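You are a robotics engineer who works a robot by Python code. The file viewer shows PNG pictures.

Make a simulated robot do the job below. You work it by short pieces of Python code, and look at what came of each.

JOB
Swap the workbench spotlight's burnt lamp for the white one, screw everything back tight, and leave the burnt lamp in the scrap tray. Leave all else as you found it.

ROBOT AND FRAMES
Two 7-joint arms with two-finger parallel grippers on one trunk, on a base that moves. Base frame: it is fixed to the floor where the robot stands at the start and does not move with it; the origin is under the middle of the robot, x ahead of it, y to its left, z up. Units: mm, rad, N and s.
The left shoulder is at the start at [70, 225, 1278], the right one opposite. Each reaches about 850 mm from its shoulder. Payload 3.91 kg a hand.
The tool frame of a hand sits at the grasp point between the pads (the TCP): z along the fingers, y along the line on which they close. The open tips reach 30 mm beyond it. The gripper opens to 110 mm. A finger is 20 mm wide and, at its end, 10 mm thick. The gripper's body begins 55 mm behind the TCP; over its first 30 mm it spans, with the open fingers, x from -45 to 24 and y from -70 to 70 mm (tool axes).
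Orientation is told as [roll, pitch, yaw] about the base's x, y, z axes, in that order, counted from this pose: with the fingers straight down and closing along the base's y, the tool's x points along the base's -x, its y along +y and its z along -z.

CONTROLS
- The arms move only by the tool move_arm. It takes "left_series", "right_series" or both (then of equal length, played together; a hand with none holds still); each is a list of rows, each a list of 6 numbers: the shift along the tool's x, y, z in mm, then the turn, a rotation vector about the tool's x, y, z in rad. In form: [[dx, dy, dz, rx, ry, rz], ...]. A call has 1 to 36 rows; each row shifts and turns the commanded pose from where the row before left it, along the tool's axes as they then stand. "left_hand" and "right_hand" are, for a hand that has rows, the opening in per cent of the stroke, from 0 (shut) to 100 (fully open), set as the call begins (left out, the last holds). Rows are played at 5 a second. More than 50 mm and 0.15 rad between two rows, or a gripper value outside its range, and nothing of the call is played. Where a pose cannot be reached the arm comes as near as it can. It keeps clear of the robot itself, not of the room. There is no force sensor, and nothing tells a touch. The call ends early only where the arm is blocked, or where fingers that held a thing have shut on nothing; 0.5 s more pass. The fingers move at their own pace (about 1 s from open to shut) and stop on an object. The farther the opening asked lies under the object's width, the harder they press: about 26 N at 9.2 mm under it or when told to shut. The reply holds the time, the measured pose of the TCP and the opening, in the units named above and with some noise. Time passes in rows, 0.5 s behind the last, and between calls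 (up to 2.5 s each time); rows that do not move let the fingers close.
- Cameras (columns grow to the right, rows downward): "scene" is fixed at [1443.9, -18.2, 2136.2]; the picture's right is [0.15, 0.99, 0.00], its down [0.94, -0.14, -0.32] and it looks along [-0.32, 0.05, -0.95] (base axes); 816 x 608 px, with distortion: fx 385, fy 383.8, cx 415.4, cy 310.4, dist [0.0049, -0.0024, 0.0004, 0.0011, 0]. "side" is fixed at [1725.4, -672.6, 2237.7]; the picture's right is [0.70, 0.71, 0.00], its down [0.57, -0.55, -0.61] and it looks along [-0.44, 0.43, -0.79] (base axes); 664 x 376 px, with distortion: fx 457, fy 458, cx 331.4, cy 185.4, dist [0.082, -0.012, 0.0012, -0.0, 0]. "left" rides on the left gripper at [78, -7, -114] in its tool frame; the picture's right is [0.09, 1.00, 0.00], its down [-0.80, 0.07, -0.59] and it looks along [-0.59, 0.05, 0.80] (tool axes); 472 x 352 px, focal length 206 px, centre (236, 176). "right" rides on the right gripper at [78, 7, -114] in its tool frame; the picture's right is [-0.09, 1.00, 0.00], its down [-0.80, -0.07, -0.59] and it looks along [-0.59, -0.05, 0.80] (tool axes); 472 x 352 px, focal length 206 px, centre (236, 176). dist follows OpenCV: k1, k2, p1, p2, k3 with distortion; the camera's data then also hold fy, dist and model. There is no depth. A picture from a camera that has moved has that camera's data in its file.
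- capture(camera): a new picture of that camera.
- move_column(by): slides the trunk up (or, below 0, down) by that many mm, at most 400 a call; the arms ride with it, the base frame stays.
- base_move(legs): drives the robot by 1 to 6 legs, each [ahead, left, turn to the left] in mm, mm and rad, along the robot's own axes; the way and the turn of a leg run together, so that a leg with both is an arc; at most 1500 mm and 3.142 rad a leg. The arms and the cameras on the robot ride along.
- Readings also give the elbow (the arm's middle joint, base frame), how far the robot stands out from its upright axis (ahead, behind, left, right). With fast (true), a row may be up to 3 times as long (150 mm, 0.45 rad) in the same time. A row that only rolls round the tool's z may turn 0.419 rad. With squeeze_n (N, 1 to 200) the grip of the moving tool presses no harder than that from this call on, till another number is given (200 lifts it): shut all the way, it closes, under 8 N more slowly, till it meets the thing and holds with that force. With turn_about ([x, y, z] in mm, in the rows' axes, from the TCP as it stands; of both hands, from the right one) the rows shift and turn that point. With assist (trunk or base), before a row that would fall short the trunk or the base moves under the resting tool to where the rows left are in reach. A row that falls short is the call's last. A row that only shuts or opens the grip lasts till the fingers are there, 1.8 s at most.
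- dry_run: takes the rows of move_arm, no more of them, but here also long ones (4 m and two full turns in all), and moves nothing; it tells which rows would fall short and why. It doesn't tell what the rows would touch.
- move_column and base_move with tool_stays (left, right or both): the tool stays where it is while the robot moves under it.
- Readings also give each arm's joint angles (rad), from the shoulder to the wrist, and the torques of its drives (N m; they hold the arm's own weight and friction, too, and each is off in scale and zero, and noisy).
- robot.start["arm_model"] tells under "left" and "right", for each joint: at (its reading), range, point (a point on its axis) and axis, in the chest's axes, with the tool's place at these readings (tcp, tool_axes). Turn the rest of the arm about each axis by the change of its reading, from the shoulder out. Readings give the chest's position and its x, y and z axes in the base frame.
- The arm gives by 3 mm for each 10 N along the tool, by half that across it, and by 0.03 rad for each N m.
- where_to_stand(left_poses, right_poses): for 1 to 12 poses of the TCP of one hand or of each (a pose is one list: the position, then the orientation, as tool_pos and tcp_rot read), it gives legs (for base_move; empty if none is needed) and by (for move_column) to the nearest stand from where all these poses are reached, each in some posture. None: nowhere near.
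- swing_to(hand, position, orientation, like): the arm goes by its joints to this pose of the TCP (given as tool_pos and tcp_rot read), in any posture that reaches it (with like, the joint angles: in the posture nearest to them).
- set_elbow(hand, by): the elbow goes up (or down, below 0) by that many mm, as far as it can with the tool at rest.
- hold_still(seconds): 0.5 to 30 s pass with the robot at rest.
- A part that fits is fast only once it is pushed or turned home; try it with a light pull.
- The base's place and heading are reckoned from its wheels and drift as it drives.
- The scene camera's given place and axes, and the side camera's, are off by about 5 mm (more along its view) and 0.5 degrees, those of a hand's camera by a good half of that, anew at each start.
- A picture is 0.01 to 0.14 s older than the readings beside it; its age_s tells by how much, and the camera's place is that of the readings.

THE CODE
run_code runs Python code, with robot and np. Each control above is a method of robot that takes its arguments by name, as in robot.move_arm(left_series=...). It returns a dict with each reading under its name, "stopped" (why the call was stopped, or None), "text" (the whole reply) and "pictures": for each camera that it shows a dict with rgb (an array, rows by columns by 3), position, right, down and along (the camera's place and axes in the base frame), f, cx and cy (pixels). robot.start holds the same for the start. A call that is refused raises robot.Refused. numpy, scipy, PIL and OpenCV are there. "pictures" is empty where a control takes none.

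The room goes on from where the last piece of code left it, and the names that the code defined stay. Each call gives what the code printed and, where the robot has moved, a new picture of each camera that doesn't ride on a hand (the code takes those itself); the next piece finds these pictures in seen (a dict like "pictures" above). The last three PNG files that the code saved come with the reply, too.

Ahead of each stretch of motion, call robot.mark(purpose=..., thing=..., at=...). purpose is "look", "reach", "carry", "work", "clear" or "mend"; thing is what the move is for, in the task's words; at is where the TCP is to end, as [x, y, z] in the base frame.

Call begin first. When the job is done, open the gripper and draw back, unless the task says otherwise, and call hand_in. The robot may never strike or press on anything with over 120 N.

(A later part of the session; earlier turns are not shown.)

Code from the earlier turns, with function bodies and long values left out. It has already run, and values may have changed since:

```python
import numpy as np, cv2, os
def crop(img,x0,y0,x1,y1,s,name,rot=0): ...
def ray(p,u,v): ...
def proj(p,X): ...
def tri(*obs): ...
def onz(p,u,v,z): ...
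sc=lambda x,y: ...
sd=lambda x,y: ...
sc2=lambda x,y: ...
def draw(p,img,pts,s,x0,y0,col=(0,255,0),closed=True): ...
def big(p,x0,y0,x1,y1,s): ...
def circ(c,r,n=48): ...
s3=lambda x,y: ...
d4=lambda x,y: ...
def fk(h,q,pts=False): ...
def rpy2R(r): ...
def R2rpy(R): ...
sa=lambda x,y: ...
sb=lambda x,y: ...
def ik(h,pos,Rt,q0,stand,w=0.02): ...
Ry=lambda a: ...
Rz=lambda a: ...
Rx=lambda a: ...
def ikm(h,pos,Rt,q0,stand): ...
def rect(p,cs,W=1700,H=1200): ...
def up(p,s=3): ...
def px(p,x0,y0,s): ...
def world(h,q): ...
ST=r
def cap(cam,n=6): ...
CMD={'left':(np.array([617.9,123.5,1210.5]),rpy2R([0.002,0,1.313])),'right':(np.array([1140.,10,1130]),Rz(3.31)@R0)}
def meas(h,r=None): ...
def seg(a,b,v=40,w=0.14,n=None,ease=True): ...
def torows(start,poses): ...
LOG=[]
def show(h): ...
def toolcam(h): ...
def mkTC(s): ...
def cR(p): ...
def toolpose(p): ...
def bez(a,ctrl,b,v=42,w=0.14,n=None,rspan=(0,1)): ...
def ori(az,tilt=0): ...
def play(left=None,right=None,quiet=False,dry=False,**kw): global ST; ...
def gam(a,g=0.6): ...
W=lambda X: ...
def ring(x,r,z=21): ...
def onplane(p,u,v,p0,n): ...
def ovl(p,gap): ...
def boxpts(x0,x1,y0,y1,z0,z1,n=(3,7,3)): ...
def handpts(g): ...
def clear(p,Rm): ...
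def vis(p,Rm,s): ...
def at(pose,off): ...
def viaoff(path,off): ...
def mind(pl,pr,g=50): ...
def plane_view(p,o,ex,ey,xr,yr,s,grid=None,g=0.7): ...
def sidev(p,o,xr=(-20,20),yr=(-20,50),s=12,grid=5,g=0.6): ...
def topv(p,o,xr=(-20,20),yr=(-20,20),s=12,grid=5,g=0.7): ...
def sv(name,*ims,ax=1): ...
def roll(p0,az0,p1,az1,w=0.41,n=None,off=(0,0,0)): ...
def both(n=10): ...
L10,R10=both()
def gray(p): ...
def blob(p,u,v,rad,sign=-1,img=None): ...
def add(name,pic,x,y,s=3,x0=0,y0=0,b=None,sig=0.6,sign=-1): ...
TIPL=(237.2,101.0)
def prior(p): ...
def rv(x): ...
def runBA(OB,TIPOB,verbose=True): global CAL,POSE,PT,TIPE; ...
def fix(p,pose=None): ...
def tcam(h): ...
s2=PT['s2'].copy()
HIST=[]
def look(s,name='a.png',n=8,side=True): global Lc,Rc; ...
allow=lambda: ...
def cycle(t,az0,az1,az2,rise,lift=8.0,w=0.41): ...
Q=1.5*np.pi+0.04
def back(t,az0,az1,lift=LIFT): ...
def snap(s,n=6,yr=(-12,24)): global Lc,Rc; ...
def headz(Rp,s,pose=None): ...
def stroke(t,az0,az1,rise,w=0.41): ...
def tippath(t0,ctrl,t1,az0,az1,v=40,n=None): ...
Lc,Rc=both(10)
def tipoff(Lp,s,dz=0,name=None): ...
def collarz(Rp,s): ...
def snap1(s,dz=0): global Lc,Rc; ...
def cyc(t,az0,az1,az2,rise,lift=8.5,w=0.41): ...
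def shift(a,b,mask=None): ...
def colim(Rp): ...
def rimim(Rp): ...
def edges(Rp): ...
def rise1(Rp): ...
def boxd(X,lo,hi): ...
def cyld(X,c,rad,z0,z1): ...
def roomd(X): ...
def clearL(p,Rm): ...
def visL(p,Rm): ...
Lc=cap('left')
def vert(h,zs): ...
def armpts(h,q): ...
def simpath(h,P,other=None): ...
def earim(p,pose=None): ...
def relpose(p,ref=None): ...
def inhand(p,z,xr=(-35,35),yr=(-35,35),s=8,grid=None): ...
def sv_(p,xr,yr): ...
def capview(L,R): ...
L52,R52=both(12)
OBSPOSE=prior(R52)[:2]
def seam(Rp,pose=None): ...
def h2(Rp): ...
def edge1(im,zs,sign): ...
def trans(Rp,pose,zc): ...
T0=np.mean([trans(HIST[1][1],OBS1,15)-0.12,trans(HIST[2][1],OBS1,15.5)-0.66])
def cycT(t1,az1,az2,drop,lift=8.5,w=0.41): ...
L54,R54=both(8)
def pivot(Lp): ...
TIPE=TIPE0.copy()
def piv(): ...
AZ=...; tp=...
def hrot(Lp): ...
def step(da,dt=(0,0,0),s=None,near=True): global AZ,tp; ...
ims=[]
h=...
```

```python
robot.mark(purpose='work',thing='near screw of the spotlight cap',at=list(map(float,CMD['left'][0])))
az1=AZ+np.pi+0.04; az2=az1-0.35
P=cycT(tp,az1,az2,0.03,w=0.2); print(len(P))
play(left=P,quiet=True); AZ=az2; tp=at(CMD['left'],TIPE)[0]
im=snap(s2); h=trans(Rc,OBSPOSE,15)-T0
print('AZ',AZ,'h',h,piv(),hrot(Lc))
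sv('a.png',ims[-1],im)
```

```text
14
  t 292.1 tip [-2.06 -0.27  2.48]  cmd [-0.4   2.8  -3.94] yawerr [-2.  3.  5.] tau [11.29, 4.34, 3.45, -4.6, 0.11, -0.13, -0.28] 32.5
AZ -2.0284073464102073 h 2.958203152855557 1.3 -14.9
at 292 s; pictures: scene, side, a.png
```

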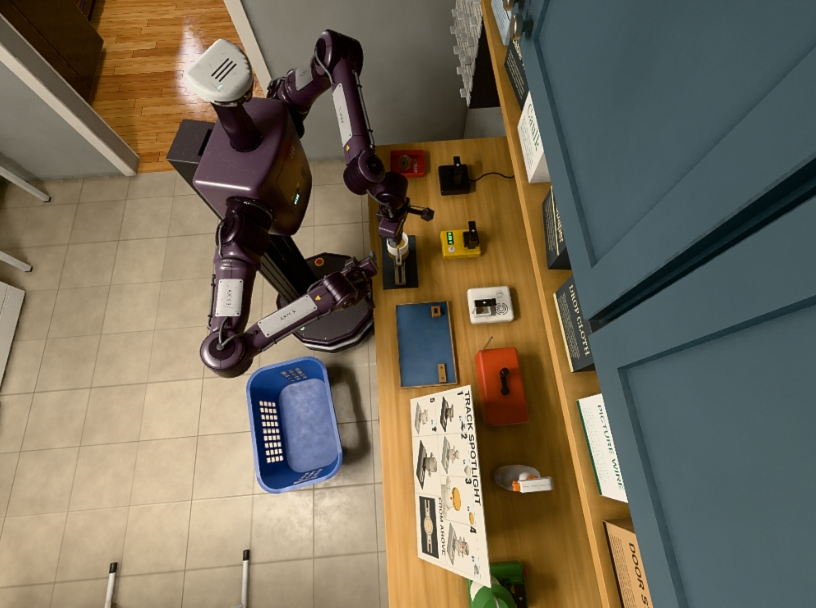

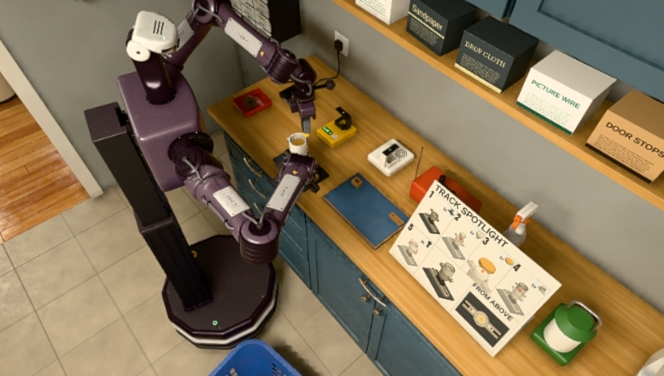

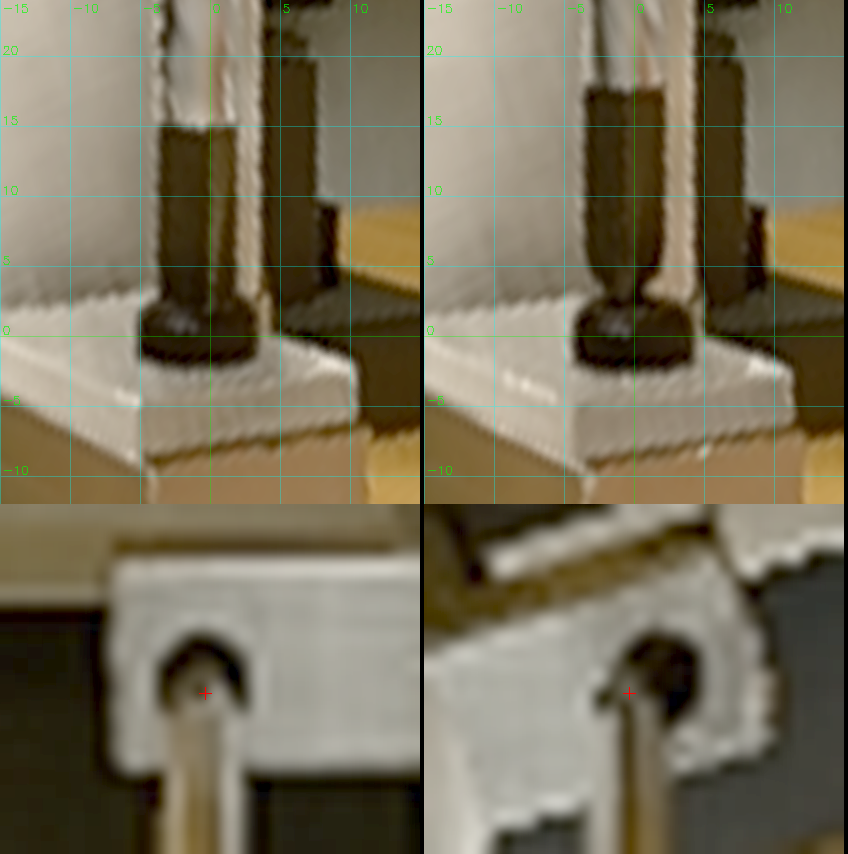

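```python
L0=HIST[-2][0]; L1=HIST[-1][0]
sv('a.png',big(L0,190,80,290,230,6),big(L1,190,80,290,230,6))
sv('b.png',topv(fix(L0),s2+[0,0,0],(-13,13),(-13,13),16,5),topv(fix(L1),s2+[0,0,0],(-13,13),(-13,13),16,5))
for L,R in HIST[-16:]:
    l=fix(L); c=L['cmd']
    print(L['st']['clock'],'yaw',round(L['st']['left_tcp_rot'][2],2),'tip',at(l['tool'],TIPE)[0]-s2,'cmd',at(c,TIPE)[0]-s2,hrot(L),round(pivot(L)+3.2,1),L['st']['left_joint torques'][6])
```

```text
139.2 yaw 1.0 tip [-103.79    5.89    4.8 ] cmd [-103.45    7.81    1.7 ] 9.9 0.9 -0.25
248.5 yaw 2.53 tip [1.63 0.23 3.57] cmd [ 0.8  2.7 -0.8] 7.8 0.5 -0.32
254.5 yaw 2.52 tip [ 2.09 -0.31  3.01] cmd [ 1.88  1.71 -1.1 ] 7.4 -0.3 -0.27
260.5 yaw 2.53 tip [ 4.39 -1.    5.04] cmd [ 1.88  1.71 -1.7 ] 7.1 -5.1 -0.24
266.2 yaw 1.0 tip [-4.05 -5.19  2.45] cmd [-3.65 -2.61 -1.53] 8.6 -4.5 -0.22
271.0 yaw 2.53 tip [-0.3   0.55  1.1 ] cmd [-0.2  3.1 -2.6] 7.4 1.1 -0.26
277.6 yaw 2.53 tip [ 0.73 -0.07  1.01] cmd [ 0.1  3.1 -3.2] 6.7 0.3 -0.31
283.1 yaw -1.81 tip [1.65 2.52 1.  ] cmd [ 0.1   3.1  -3.55] -14.4 -0.1 -0.27
284.2 yaw -2.81 tip [-0.37 -1.45  0.37] cmd [-0.4   2.5  -3.85] 5.3 1.5 -0.26
285.0 yaw 2.98 tip [-0.82 -0.14 -0.89] cmd [-0.4   2.5  -3.85] 5.9 2.0 -0.29
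285.8 yaw 2.58 tip [-1.09  0.87 -0.52] cmd [-0.4   2.8  -3.85] 6.4 2.6 -0.24
286.5 yaw 2.28 tip [-1.98  0.56  0.63] cmd [-0.4   2.8  -3.85] 6.8 2.6 -0.26
287.2 yaw 1.98 tip [-1.14  1.19  0.03] cmd [-0.4   2.8  -3.85] 6.9 2.2 -0.26
288.2 yaw 1.7 tip [-0.26  0.68  0.46] cmd [-0.4   2.8  -3.88] 6.9 2.2 -0.28
289.0 yaw 1.42 tip [ 0.19  0.76 -0.77] cmd [-0.4   2.8  -3.91] 6.9 1.5 -0.23
292.1 yaw -2.02 tip [-2.06 -0.27  2.48] cmd [-0.4   2.8  -3.94] -14.9 1.3 -0.28
at 292 s; pictures: a.png, b.png
```

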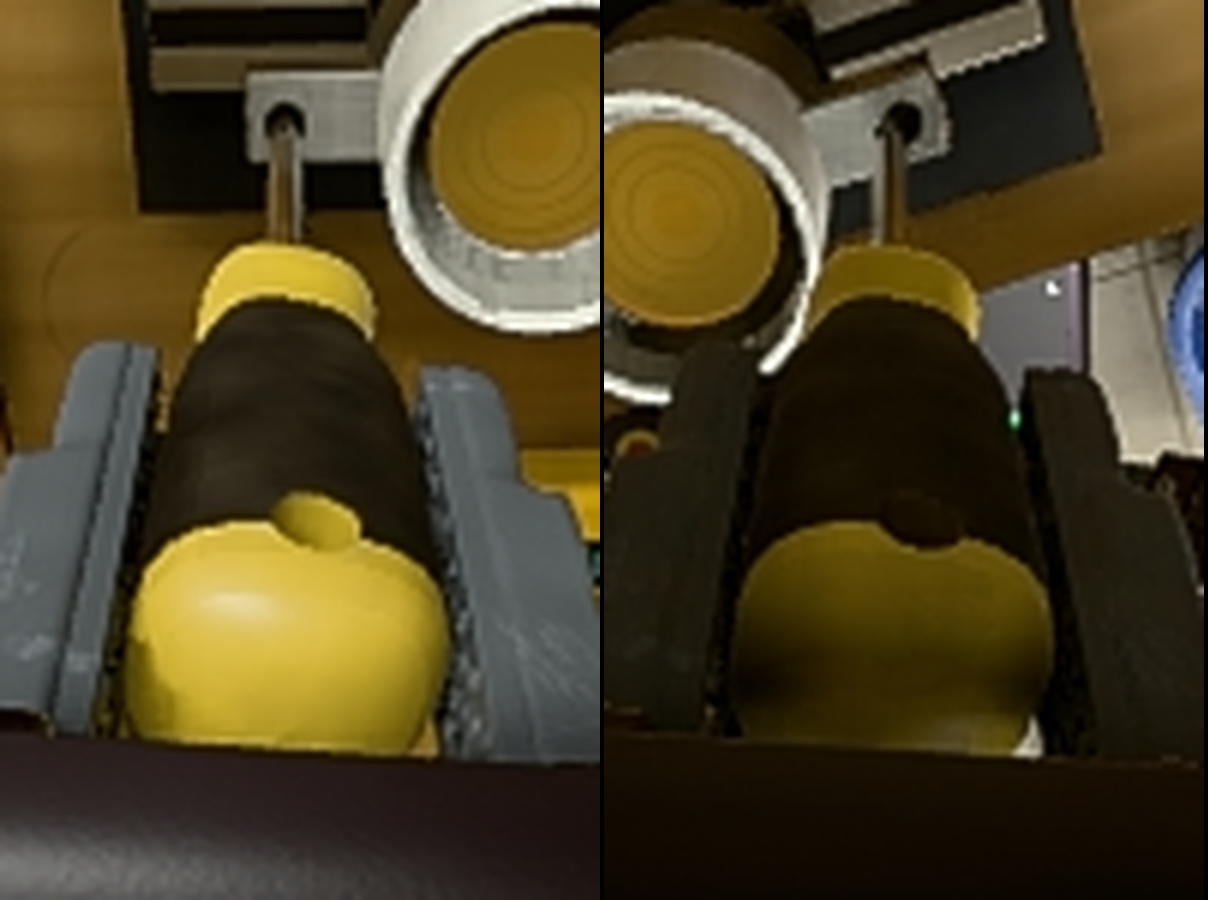

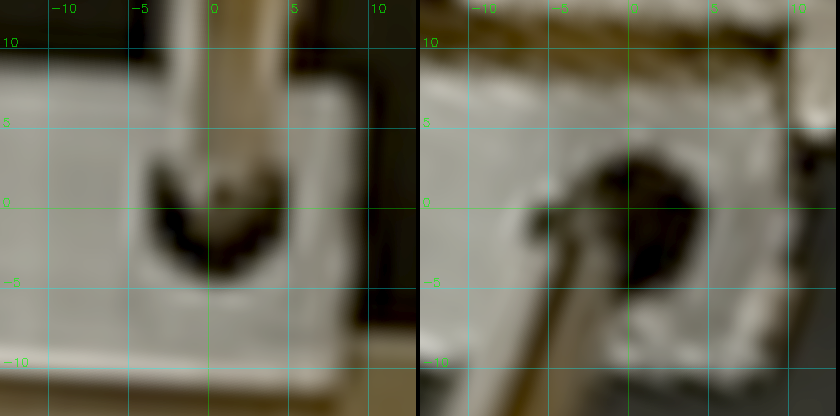

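```python
r=fix(Rc,OBSPOSE); d=s2-r['position']; d[2]=0; d/=np.linalg.norm(d); ex=np.cross(d,[0,0,1]); print(r['position'],ex)
l=fix(Lc); d=s2-l['position']; d[2]=0; d/=np.linalg.norm(d); print(l['position'],np.cross(d,[0,0,1]))
print(TIPL)
sv('a.png',sidev(r,s2,(-10,10),(-6,20),24),sidev(l,s2,(-10,10),(-10,16),24),topv(l,s2+[0,0,2.5],(-10,10),(-10,10),24,5))
```

```text
[1024.97  -80.9  1073.09] [ 0.56  0.83 -0.  ]
[ 909.98   89.79 1311.08] [-0.95  0.32  0.  ]
(237.2, 101.0)
at 292 s; pictures: a.png
```

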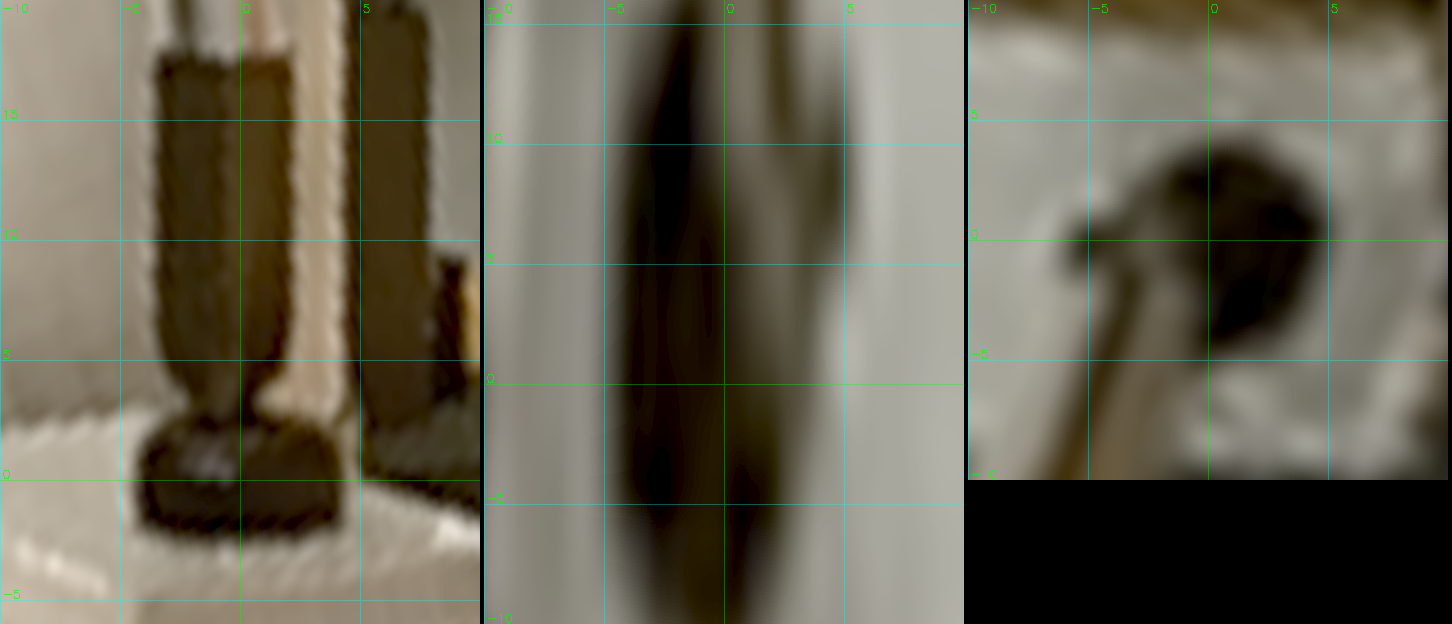

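```python
t0=at(CMD['left'],TIPE)[0]; t1=s2+[1.2,2.5,-3.9]; az1=-4.86+np.pi+0.04
u0=t0+[0,0,8]; u1=t1+[0,0,8]
P=roll(t0,AZ,u0,AZ,n=1,off=TIPE)+roll(u0,AZ,u1,az1,n=2,off=TIPE)+roll(u1,az1,t1,az1,n=3,off=TIPE)
robot.mark(purpose='mend',thing='screwdriver tip into the near screw',at=list(map(float,P[-1][0])))
play(left=P,quiet=True); AZ=az1; tp=t1
im=snap(s2); h=trans(Rc,OBSPOSE,15)-T0
print('AZ',AZ,'h',h,piv(),hrot(Lc))
sv('a.png',im)
```

```text
t 293.5 tip [1.5  0.54 0.92]  cmd [ 1.2  2.5 -3.9] yawerr [-2. -3. -3.] tau [12.3, 5.02, 4.12, -5.66, -0.26, 0.0, -0.26] 32.5
AZ -1.6784073464102072 h 0.49224326878379543 1.3 -14.5
at 294 s; pictures: scene, side, a.png
```

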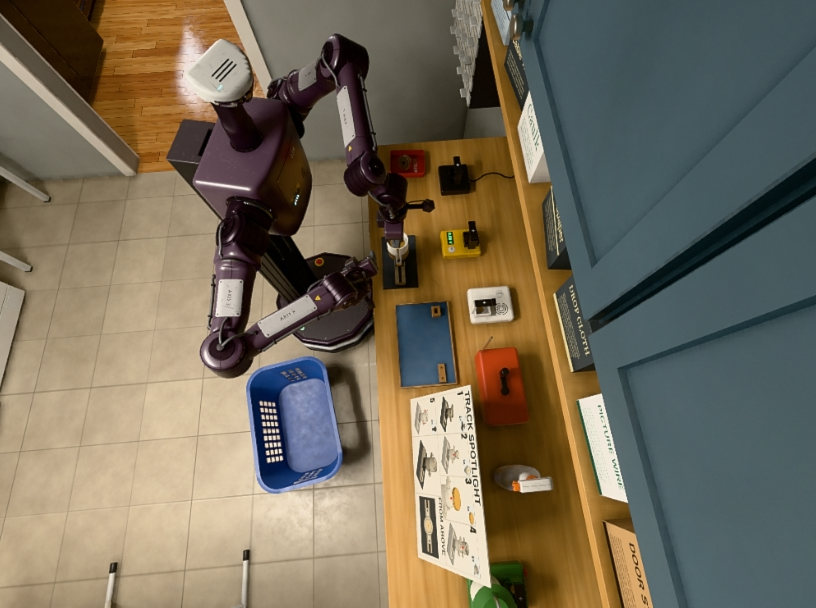

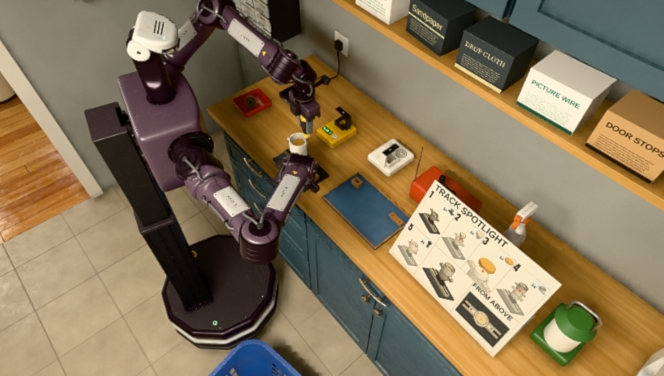

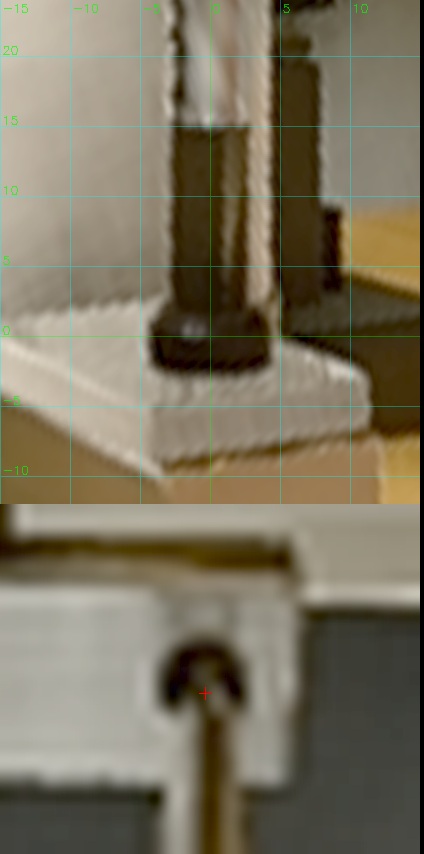

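```python
robot.mark(purpose='work',thing='near screw of the spotlight cap',at=list(map(float,CMD['left'][0])))
ims=[im]
for da,dt in ((-0.4,(-0.5,0,-0.1)),(-0.4,(-0.4,0,-0.05))):
    im,h,t7=step(da,dt); ims.append(im)
    if t7<-0.40 or h>1.0: break
sv('a.png',*ims)
sv('b.png',*[gam(big(L,205,140,275,200,8),.5) for L,R in HIST[-len(ims):]])
```

```text
t 294.4 tip [ 0.74 -0.2   0.01]  cmd [ 0.7  2.5 -4. ] yawerr [-6. -6. -3.] tau [13.28, 6.32, 4.43, -6.14, -0.46, 0.05, -0.27] 32.5
   AZ -2.08 h -0.0 pivot 1.3 handle -14.8 tau7 -0.27
  t 295.2 tip [ 0.27 -0.84  0.01]  cmd [ 0.3   2.5  -4.05] yawerr [-6. -3. -2.] tau [13.18, 6.54, 3.7, -6.44, -0.58, 0.15, -0.22] 32.5
   AZ -2.48 h 0.01 pivot 1.4 handle 4.7 tau7 -0.22
at 295 s; pictures: scene, side, a.png, b.png
```

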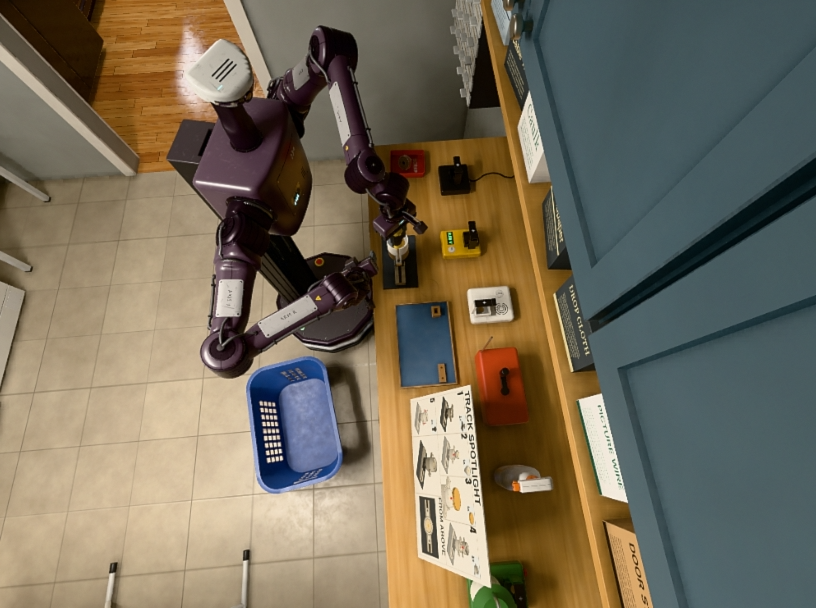

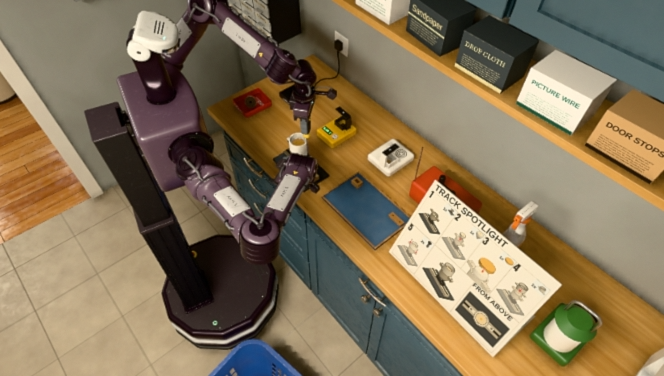

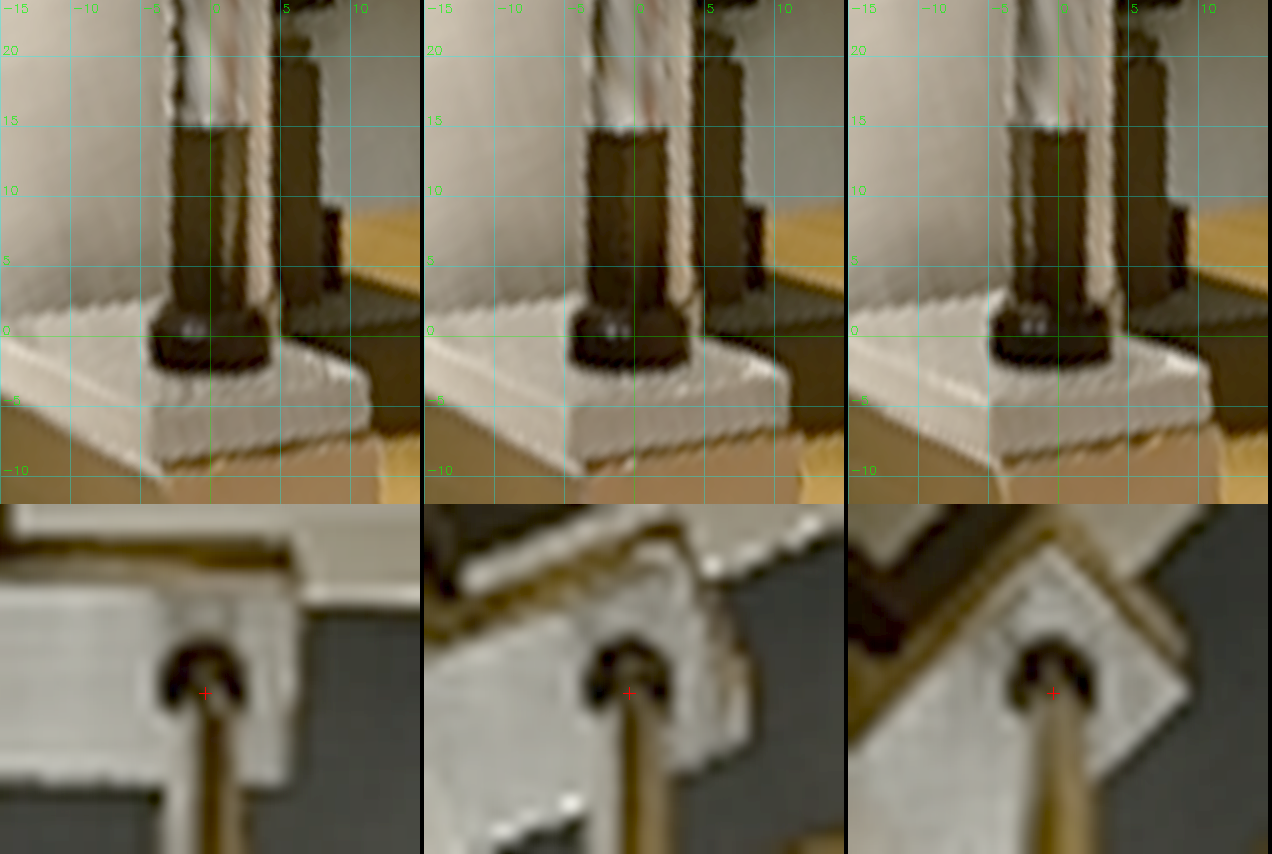

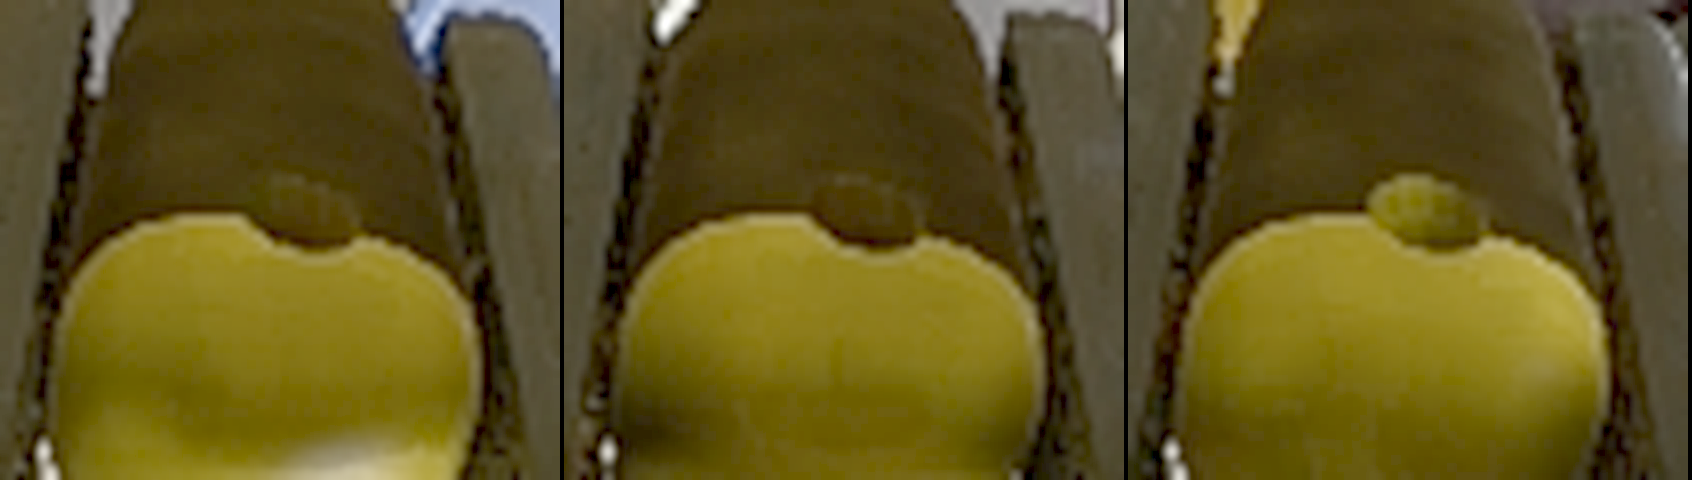

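```python
robot.mark(purpose='work',thing='near screw of the spotlight cap',at=list(map(float,CMD['left'][0])))
ims=[]
for da,dt in ((-0.5,(-0.2,0.1,-0.06)),(-0.5,(-0.1,0.1,-0.06)),(-0.5,(0,0.1,-0.06))):
    im,h,t7=step(da,dt); ims.append(im)
    if t7<-0.37 or h>0.5 or abs(hrot(Lc)-6.3)>3: break
sv('a.png',*ims)
sv('b.png',*[gam(big(L,205,140,275,200,8),.5) for L,R in HIST[-len(ims):]])
```

```text
t 296.0 tip [ 0.24 -1.02 -0.39]  cmd [ 0.1   2.6  -4.11] yawerr [-5. -4. -2.] tau [11.96, 8.07, 2.94, -6.8, -0.45, -0.04, -0.21] 32.5
   AZ -2.98 h 0.03 pivot 1.4 handle 5.8 tau7 -0.21
  t 296.7 tip [-0.24 -0.27 -0.3 ]  cmd [ 0.    2.7  -4.17] yawerr [-6.  1. -4.] tau [12.34, 6.97, 2.04, -6.73, -0.34, 0.04, -0.29] 32.5
   AZ -3.48 h -0.11 pivot 1.4 handle 6.1 tau7 -0.29
  t 297.5 tip [-1.09  0.61  0.24]  cmd [ 0.    2.8  -4.23] yawerr [-2.  1. -0.] tau [11.14, 7.51, 1.73, -7.45, -0.05, 0.05, -0.34] 32.5
   AZ -3.98 h -0.22 pivot 1.5 handle 6.4 tau7 -0.34
at 298 s; pictures: scene, side, a.png, b.png
```

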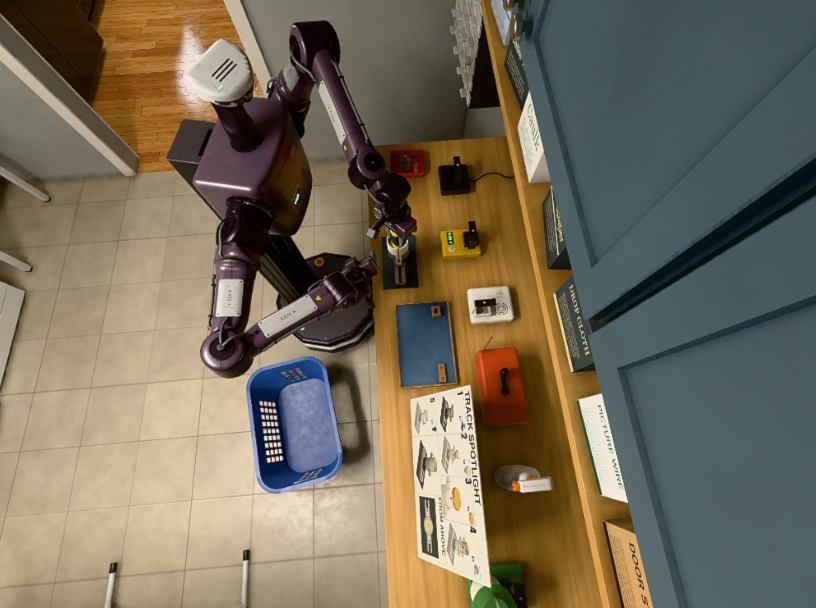

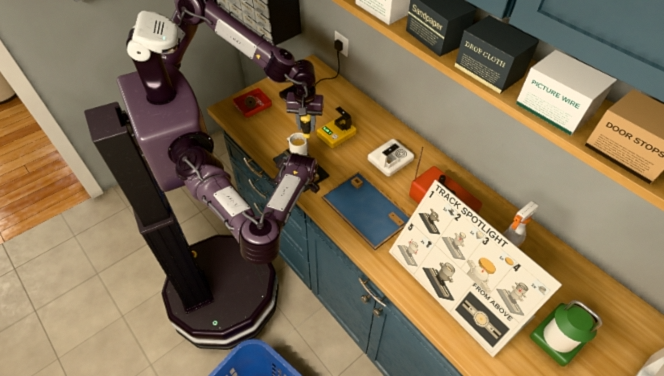

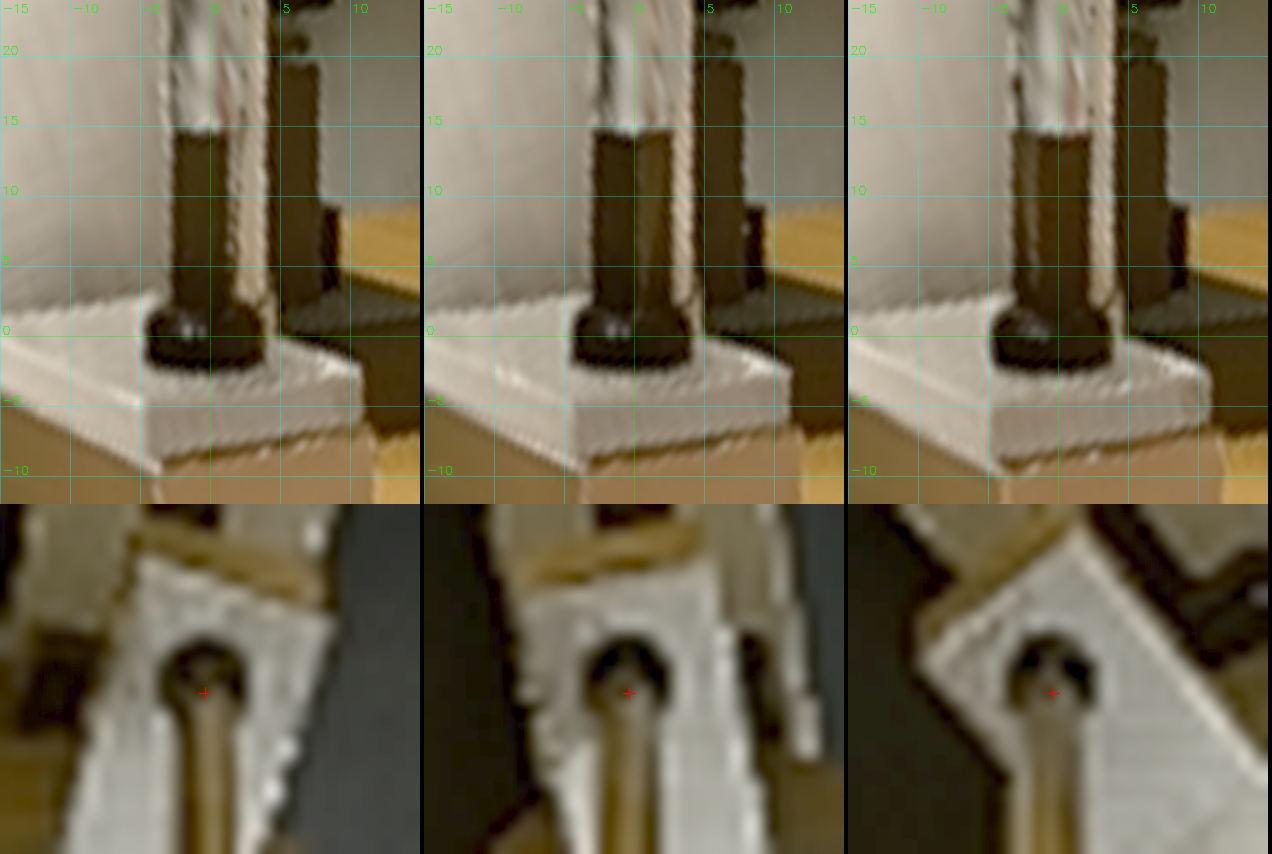

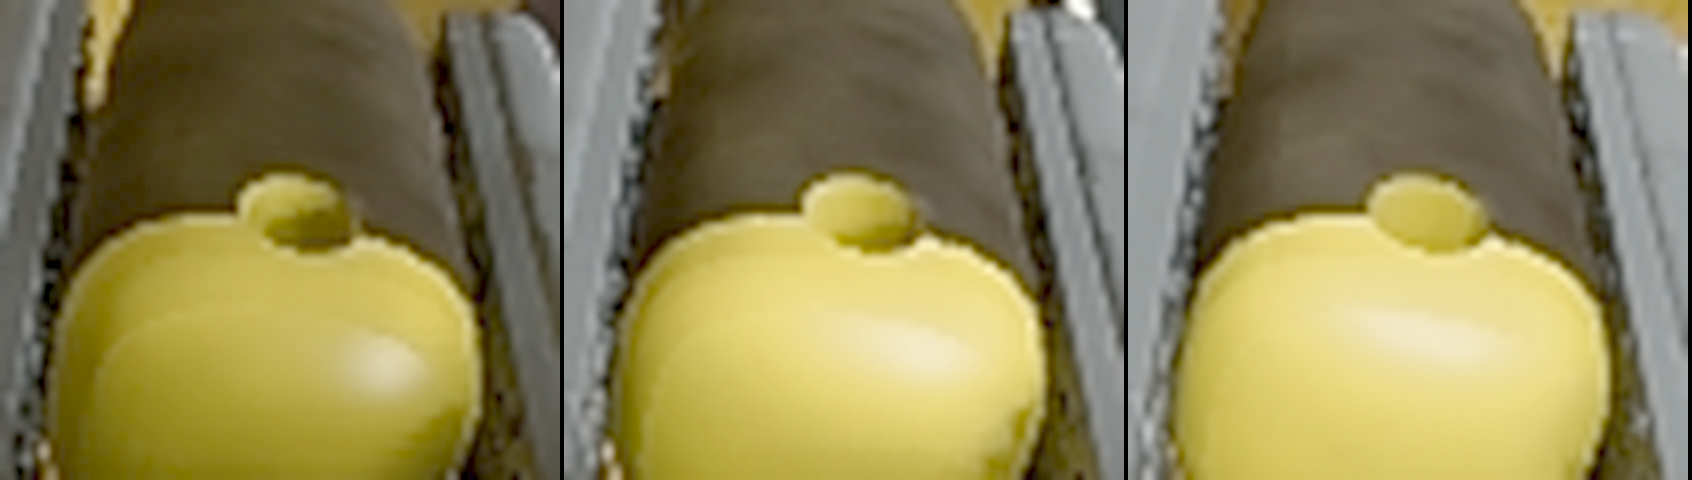

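```python
r=robot.capture(camera='left'); print([k for k in r])
def tau(n=4):
    v=[]
    for i in range(n):
        r=robot.capture(camera='left')
        if 'left_joint torques' not in r: r=robot.hold_still(seconds=0.5)
        v.append(r['left_joint torques'][6])
    return np.round(np.mean(v),3),v
print(tau())
for c,s in LOG:
    if 40<s['clock']<142: print(s['clock'],s['left_joint angles'][6],s['left_joint torques'][6],np.round(at(c['left'],TIPE)[0],1))
```

```text
['stopped', 'text', 'taken', 'pictures']
(np.float64(-0.272), [-0.28, -0.23, -0.28, -0.3])
41.0 -1.485 -0.24 [ 885.5   15.2 1037.6]
47.1 -1.583 -0.25 [ 884.7   15.4 1038.6]
53.3 -1.546 -0.3 [ 884.7   15.4 1039.2]
59.3 -1.585 -0.27 [ 884.9   15.6 1039.7]
65.4 -1.593 -0.24 [ 884.9   15.6 1040.3]
71.6 -1.583 -0.28 [ 884.9   15.6 1040.8]
77.7 -1.59 -0.2 [ 884.9   15.6 1041.4]
83.9 -1.588 -0.29 [ 884.9   15.6 1043.4]
86.3 -2.669 -0.15 [ 781.3   20.7 1041. ]
90.4 2.791 -0.23 [ 780.4   21.8 1032.2]
96.5 2.808 -0.22 [ 780.7   21.3 1032.3]
102.6 2.798 -0.18 [ 780.7   21.3 1032.9]
108.9 2.808 -0.18 [ 780.7   21.3 1033.5]
114.9 2.806 -0.21 [ 780.7   21.3 1034.1]
121.1 2.798 -0.13 [ 780.7   21.3 1034.7]
127.1 2.796 -0.19 [ 780.7   21.3 1035.3]
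133.2 2.791 -0.29 [ 780.7   21.3 1035.3]
139.2 2.789 -0.25 [ 780.7   21.3 1035.3]
140.0 2.791 -0.3 [ 780.7   21.3 1049.3]
at 300 s; pictures: scene, side
```

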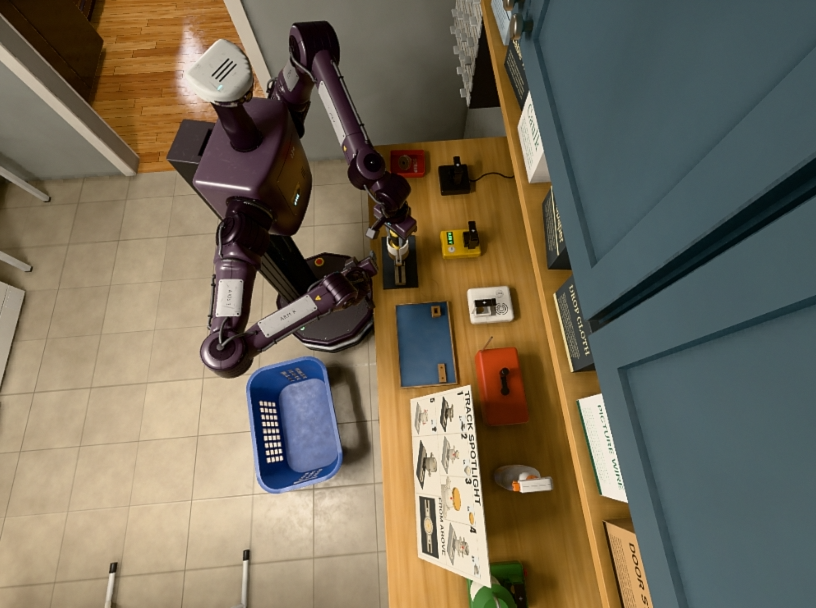

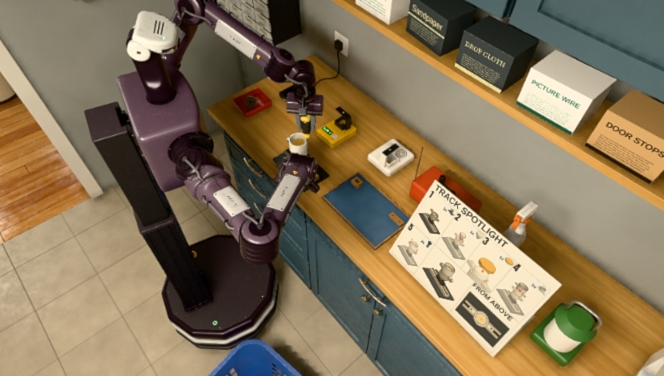

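```python
robot.mark(purpose='work',thing='near screw of the spotlight cap',at=list(map(float,CMD['left'][0])))
ims=[]
for da,dt in ((-0.45,(0,0,-0.06)),(-0.45,(0,0,-0.06))):
    im,h,t7=step(da,dt); ims.append(im)
    if t7<-0.39 or h>0.5 or abs(hrot(Lc)-6.6)>3: break
sv('a.png',*ims)
sv('b.png',*[gam(big(L,205,140,275,200,8),.8) for L,R in HIST[-len(ims):]])
```

```text
t 300.3 tip [-1.06  0.04 -0.15]  cmd [ 0.    2.8  -4.29] yawerr [ 3. -1.  7.] tau [12.67, 8.47, 2.8, -7.41, 0.04, 0.1, -0.53] 32.5
   AZ -4.43 h -0.31 pivot 1.4 handle 6.7 tau7 -0.53
at 300 s; pictures: scene, side, a.png, b.png
```

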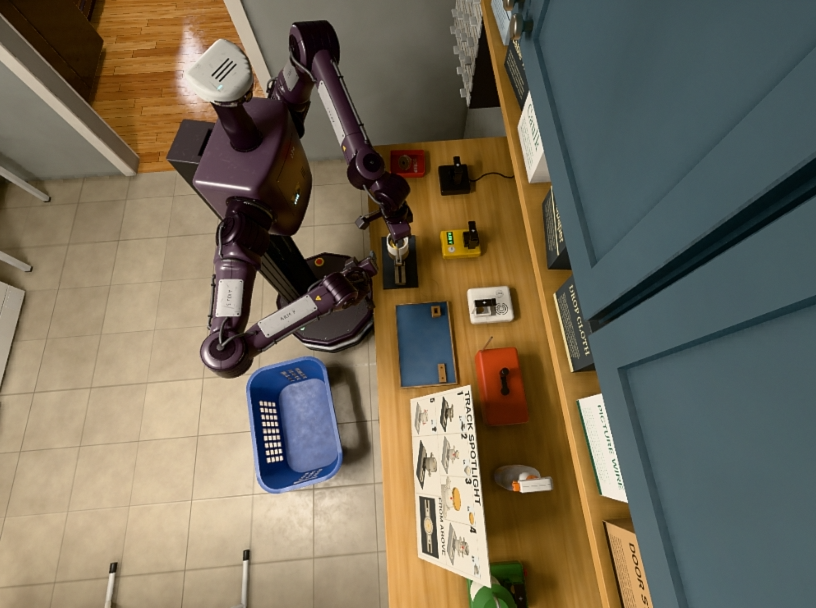

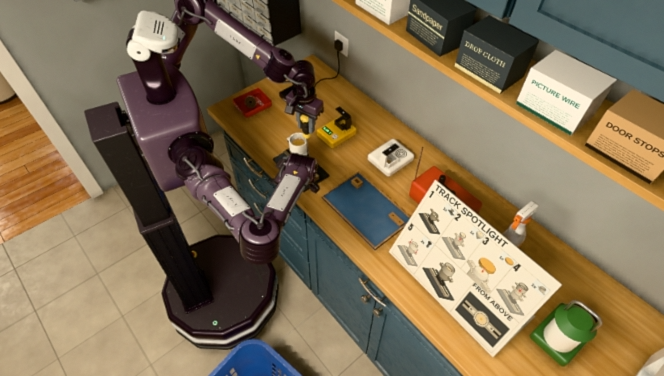

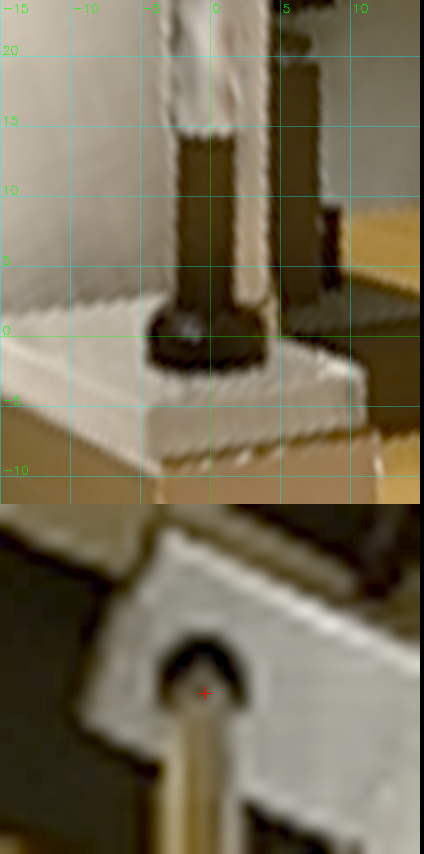

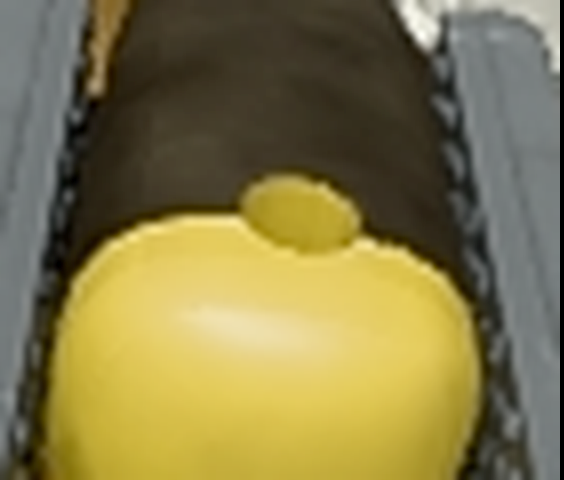

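```python
robot.mark(purpose='work',thing='near screw of the spotlight cap',at=list(map(float,CMD['left'][0])))
im,h,t7=step(-0.15,(0,0,-0.3)); ims.append(im)
sv('a.png',*ims)
sv('b.png',*[gam(big(L,205,140,275,200,8),.8) for L,R in HIST[-len(ims):]])
```

```text
t 300.9 tip [-0.96  0.73  0.28]  cmd [ 0.    2.8  -4.59] yawerr [ 2. -2.  6.] tau [11.91, 7.57, 3.01, -7.0, 0.15, 0.19, -0.6] 32.5
   AZ -4.58 h -0.32 pivot 1.7 handle 6.8 tau7 -0.6
at 301 s; pictures: scene, side, a.png, b.png
```

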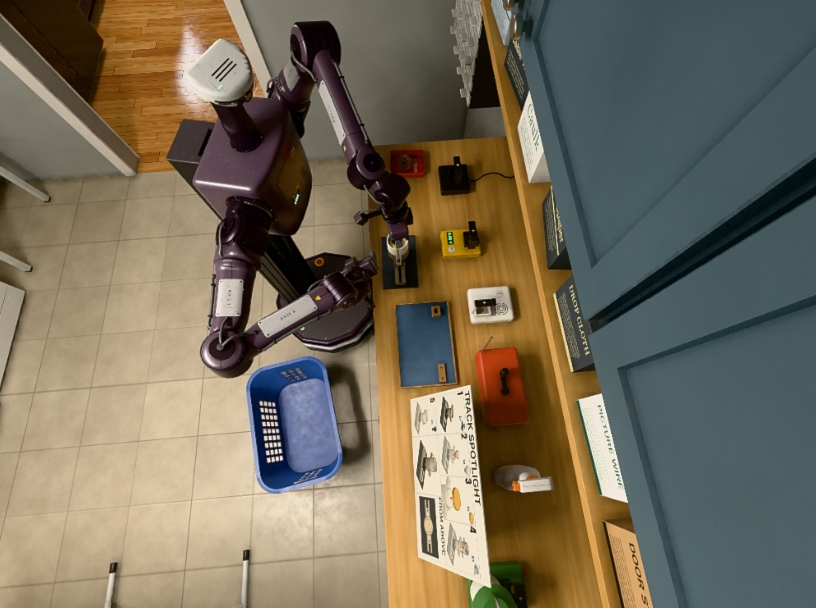

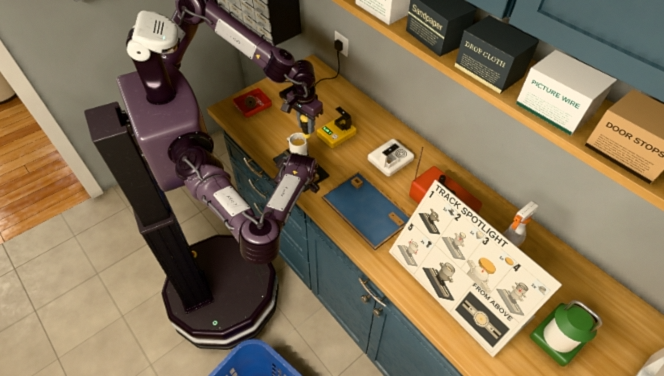

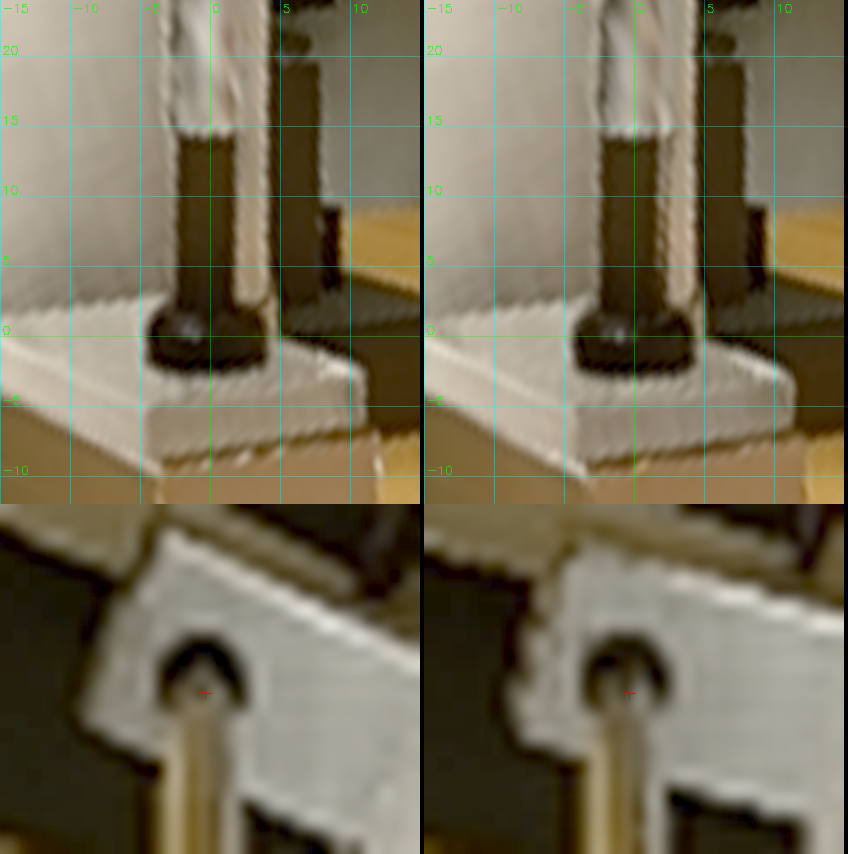

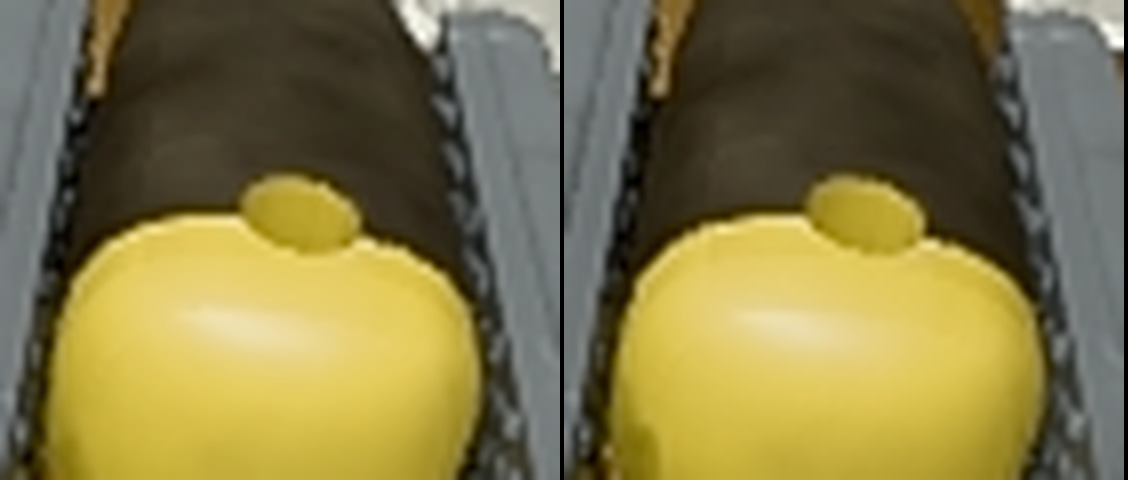

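```python
La=[L for L,R in HIST if abs(L['st']['clock']-288.2)<.05][0]; Ra=[R for L,R in HIST if abs(L['st']['clock']-288.2)<.05][0]
sv('a.png',big(La,180,20,320,140,6),big(Lc,180,20,320,140,6))
sv('b.png',gam(big(Ra,100,40,400,300,3),.7),gam(big(Rc,100,40,400,300,3),.7))
```

```text
at 301 s; pictures: a.png, b.png
```

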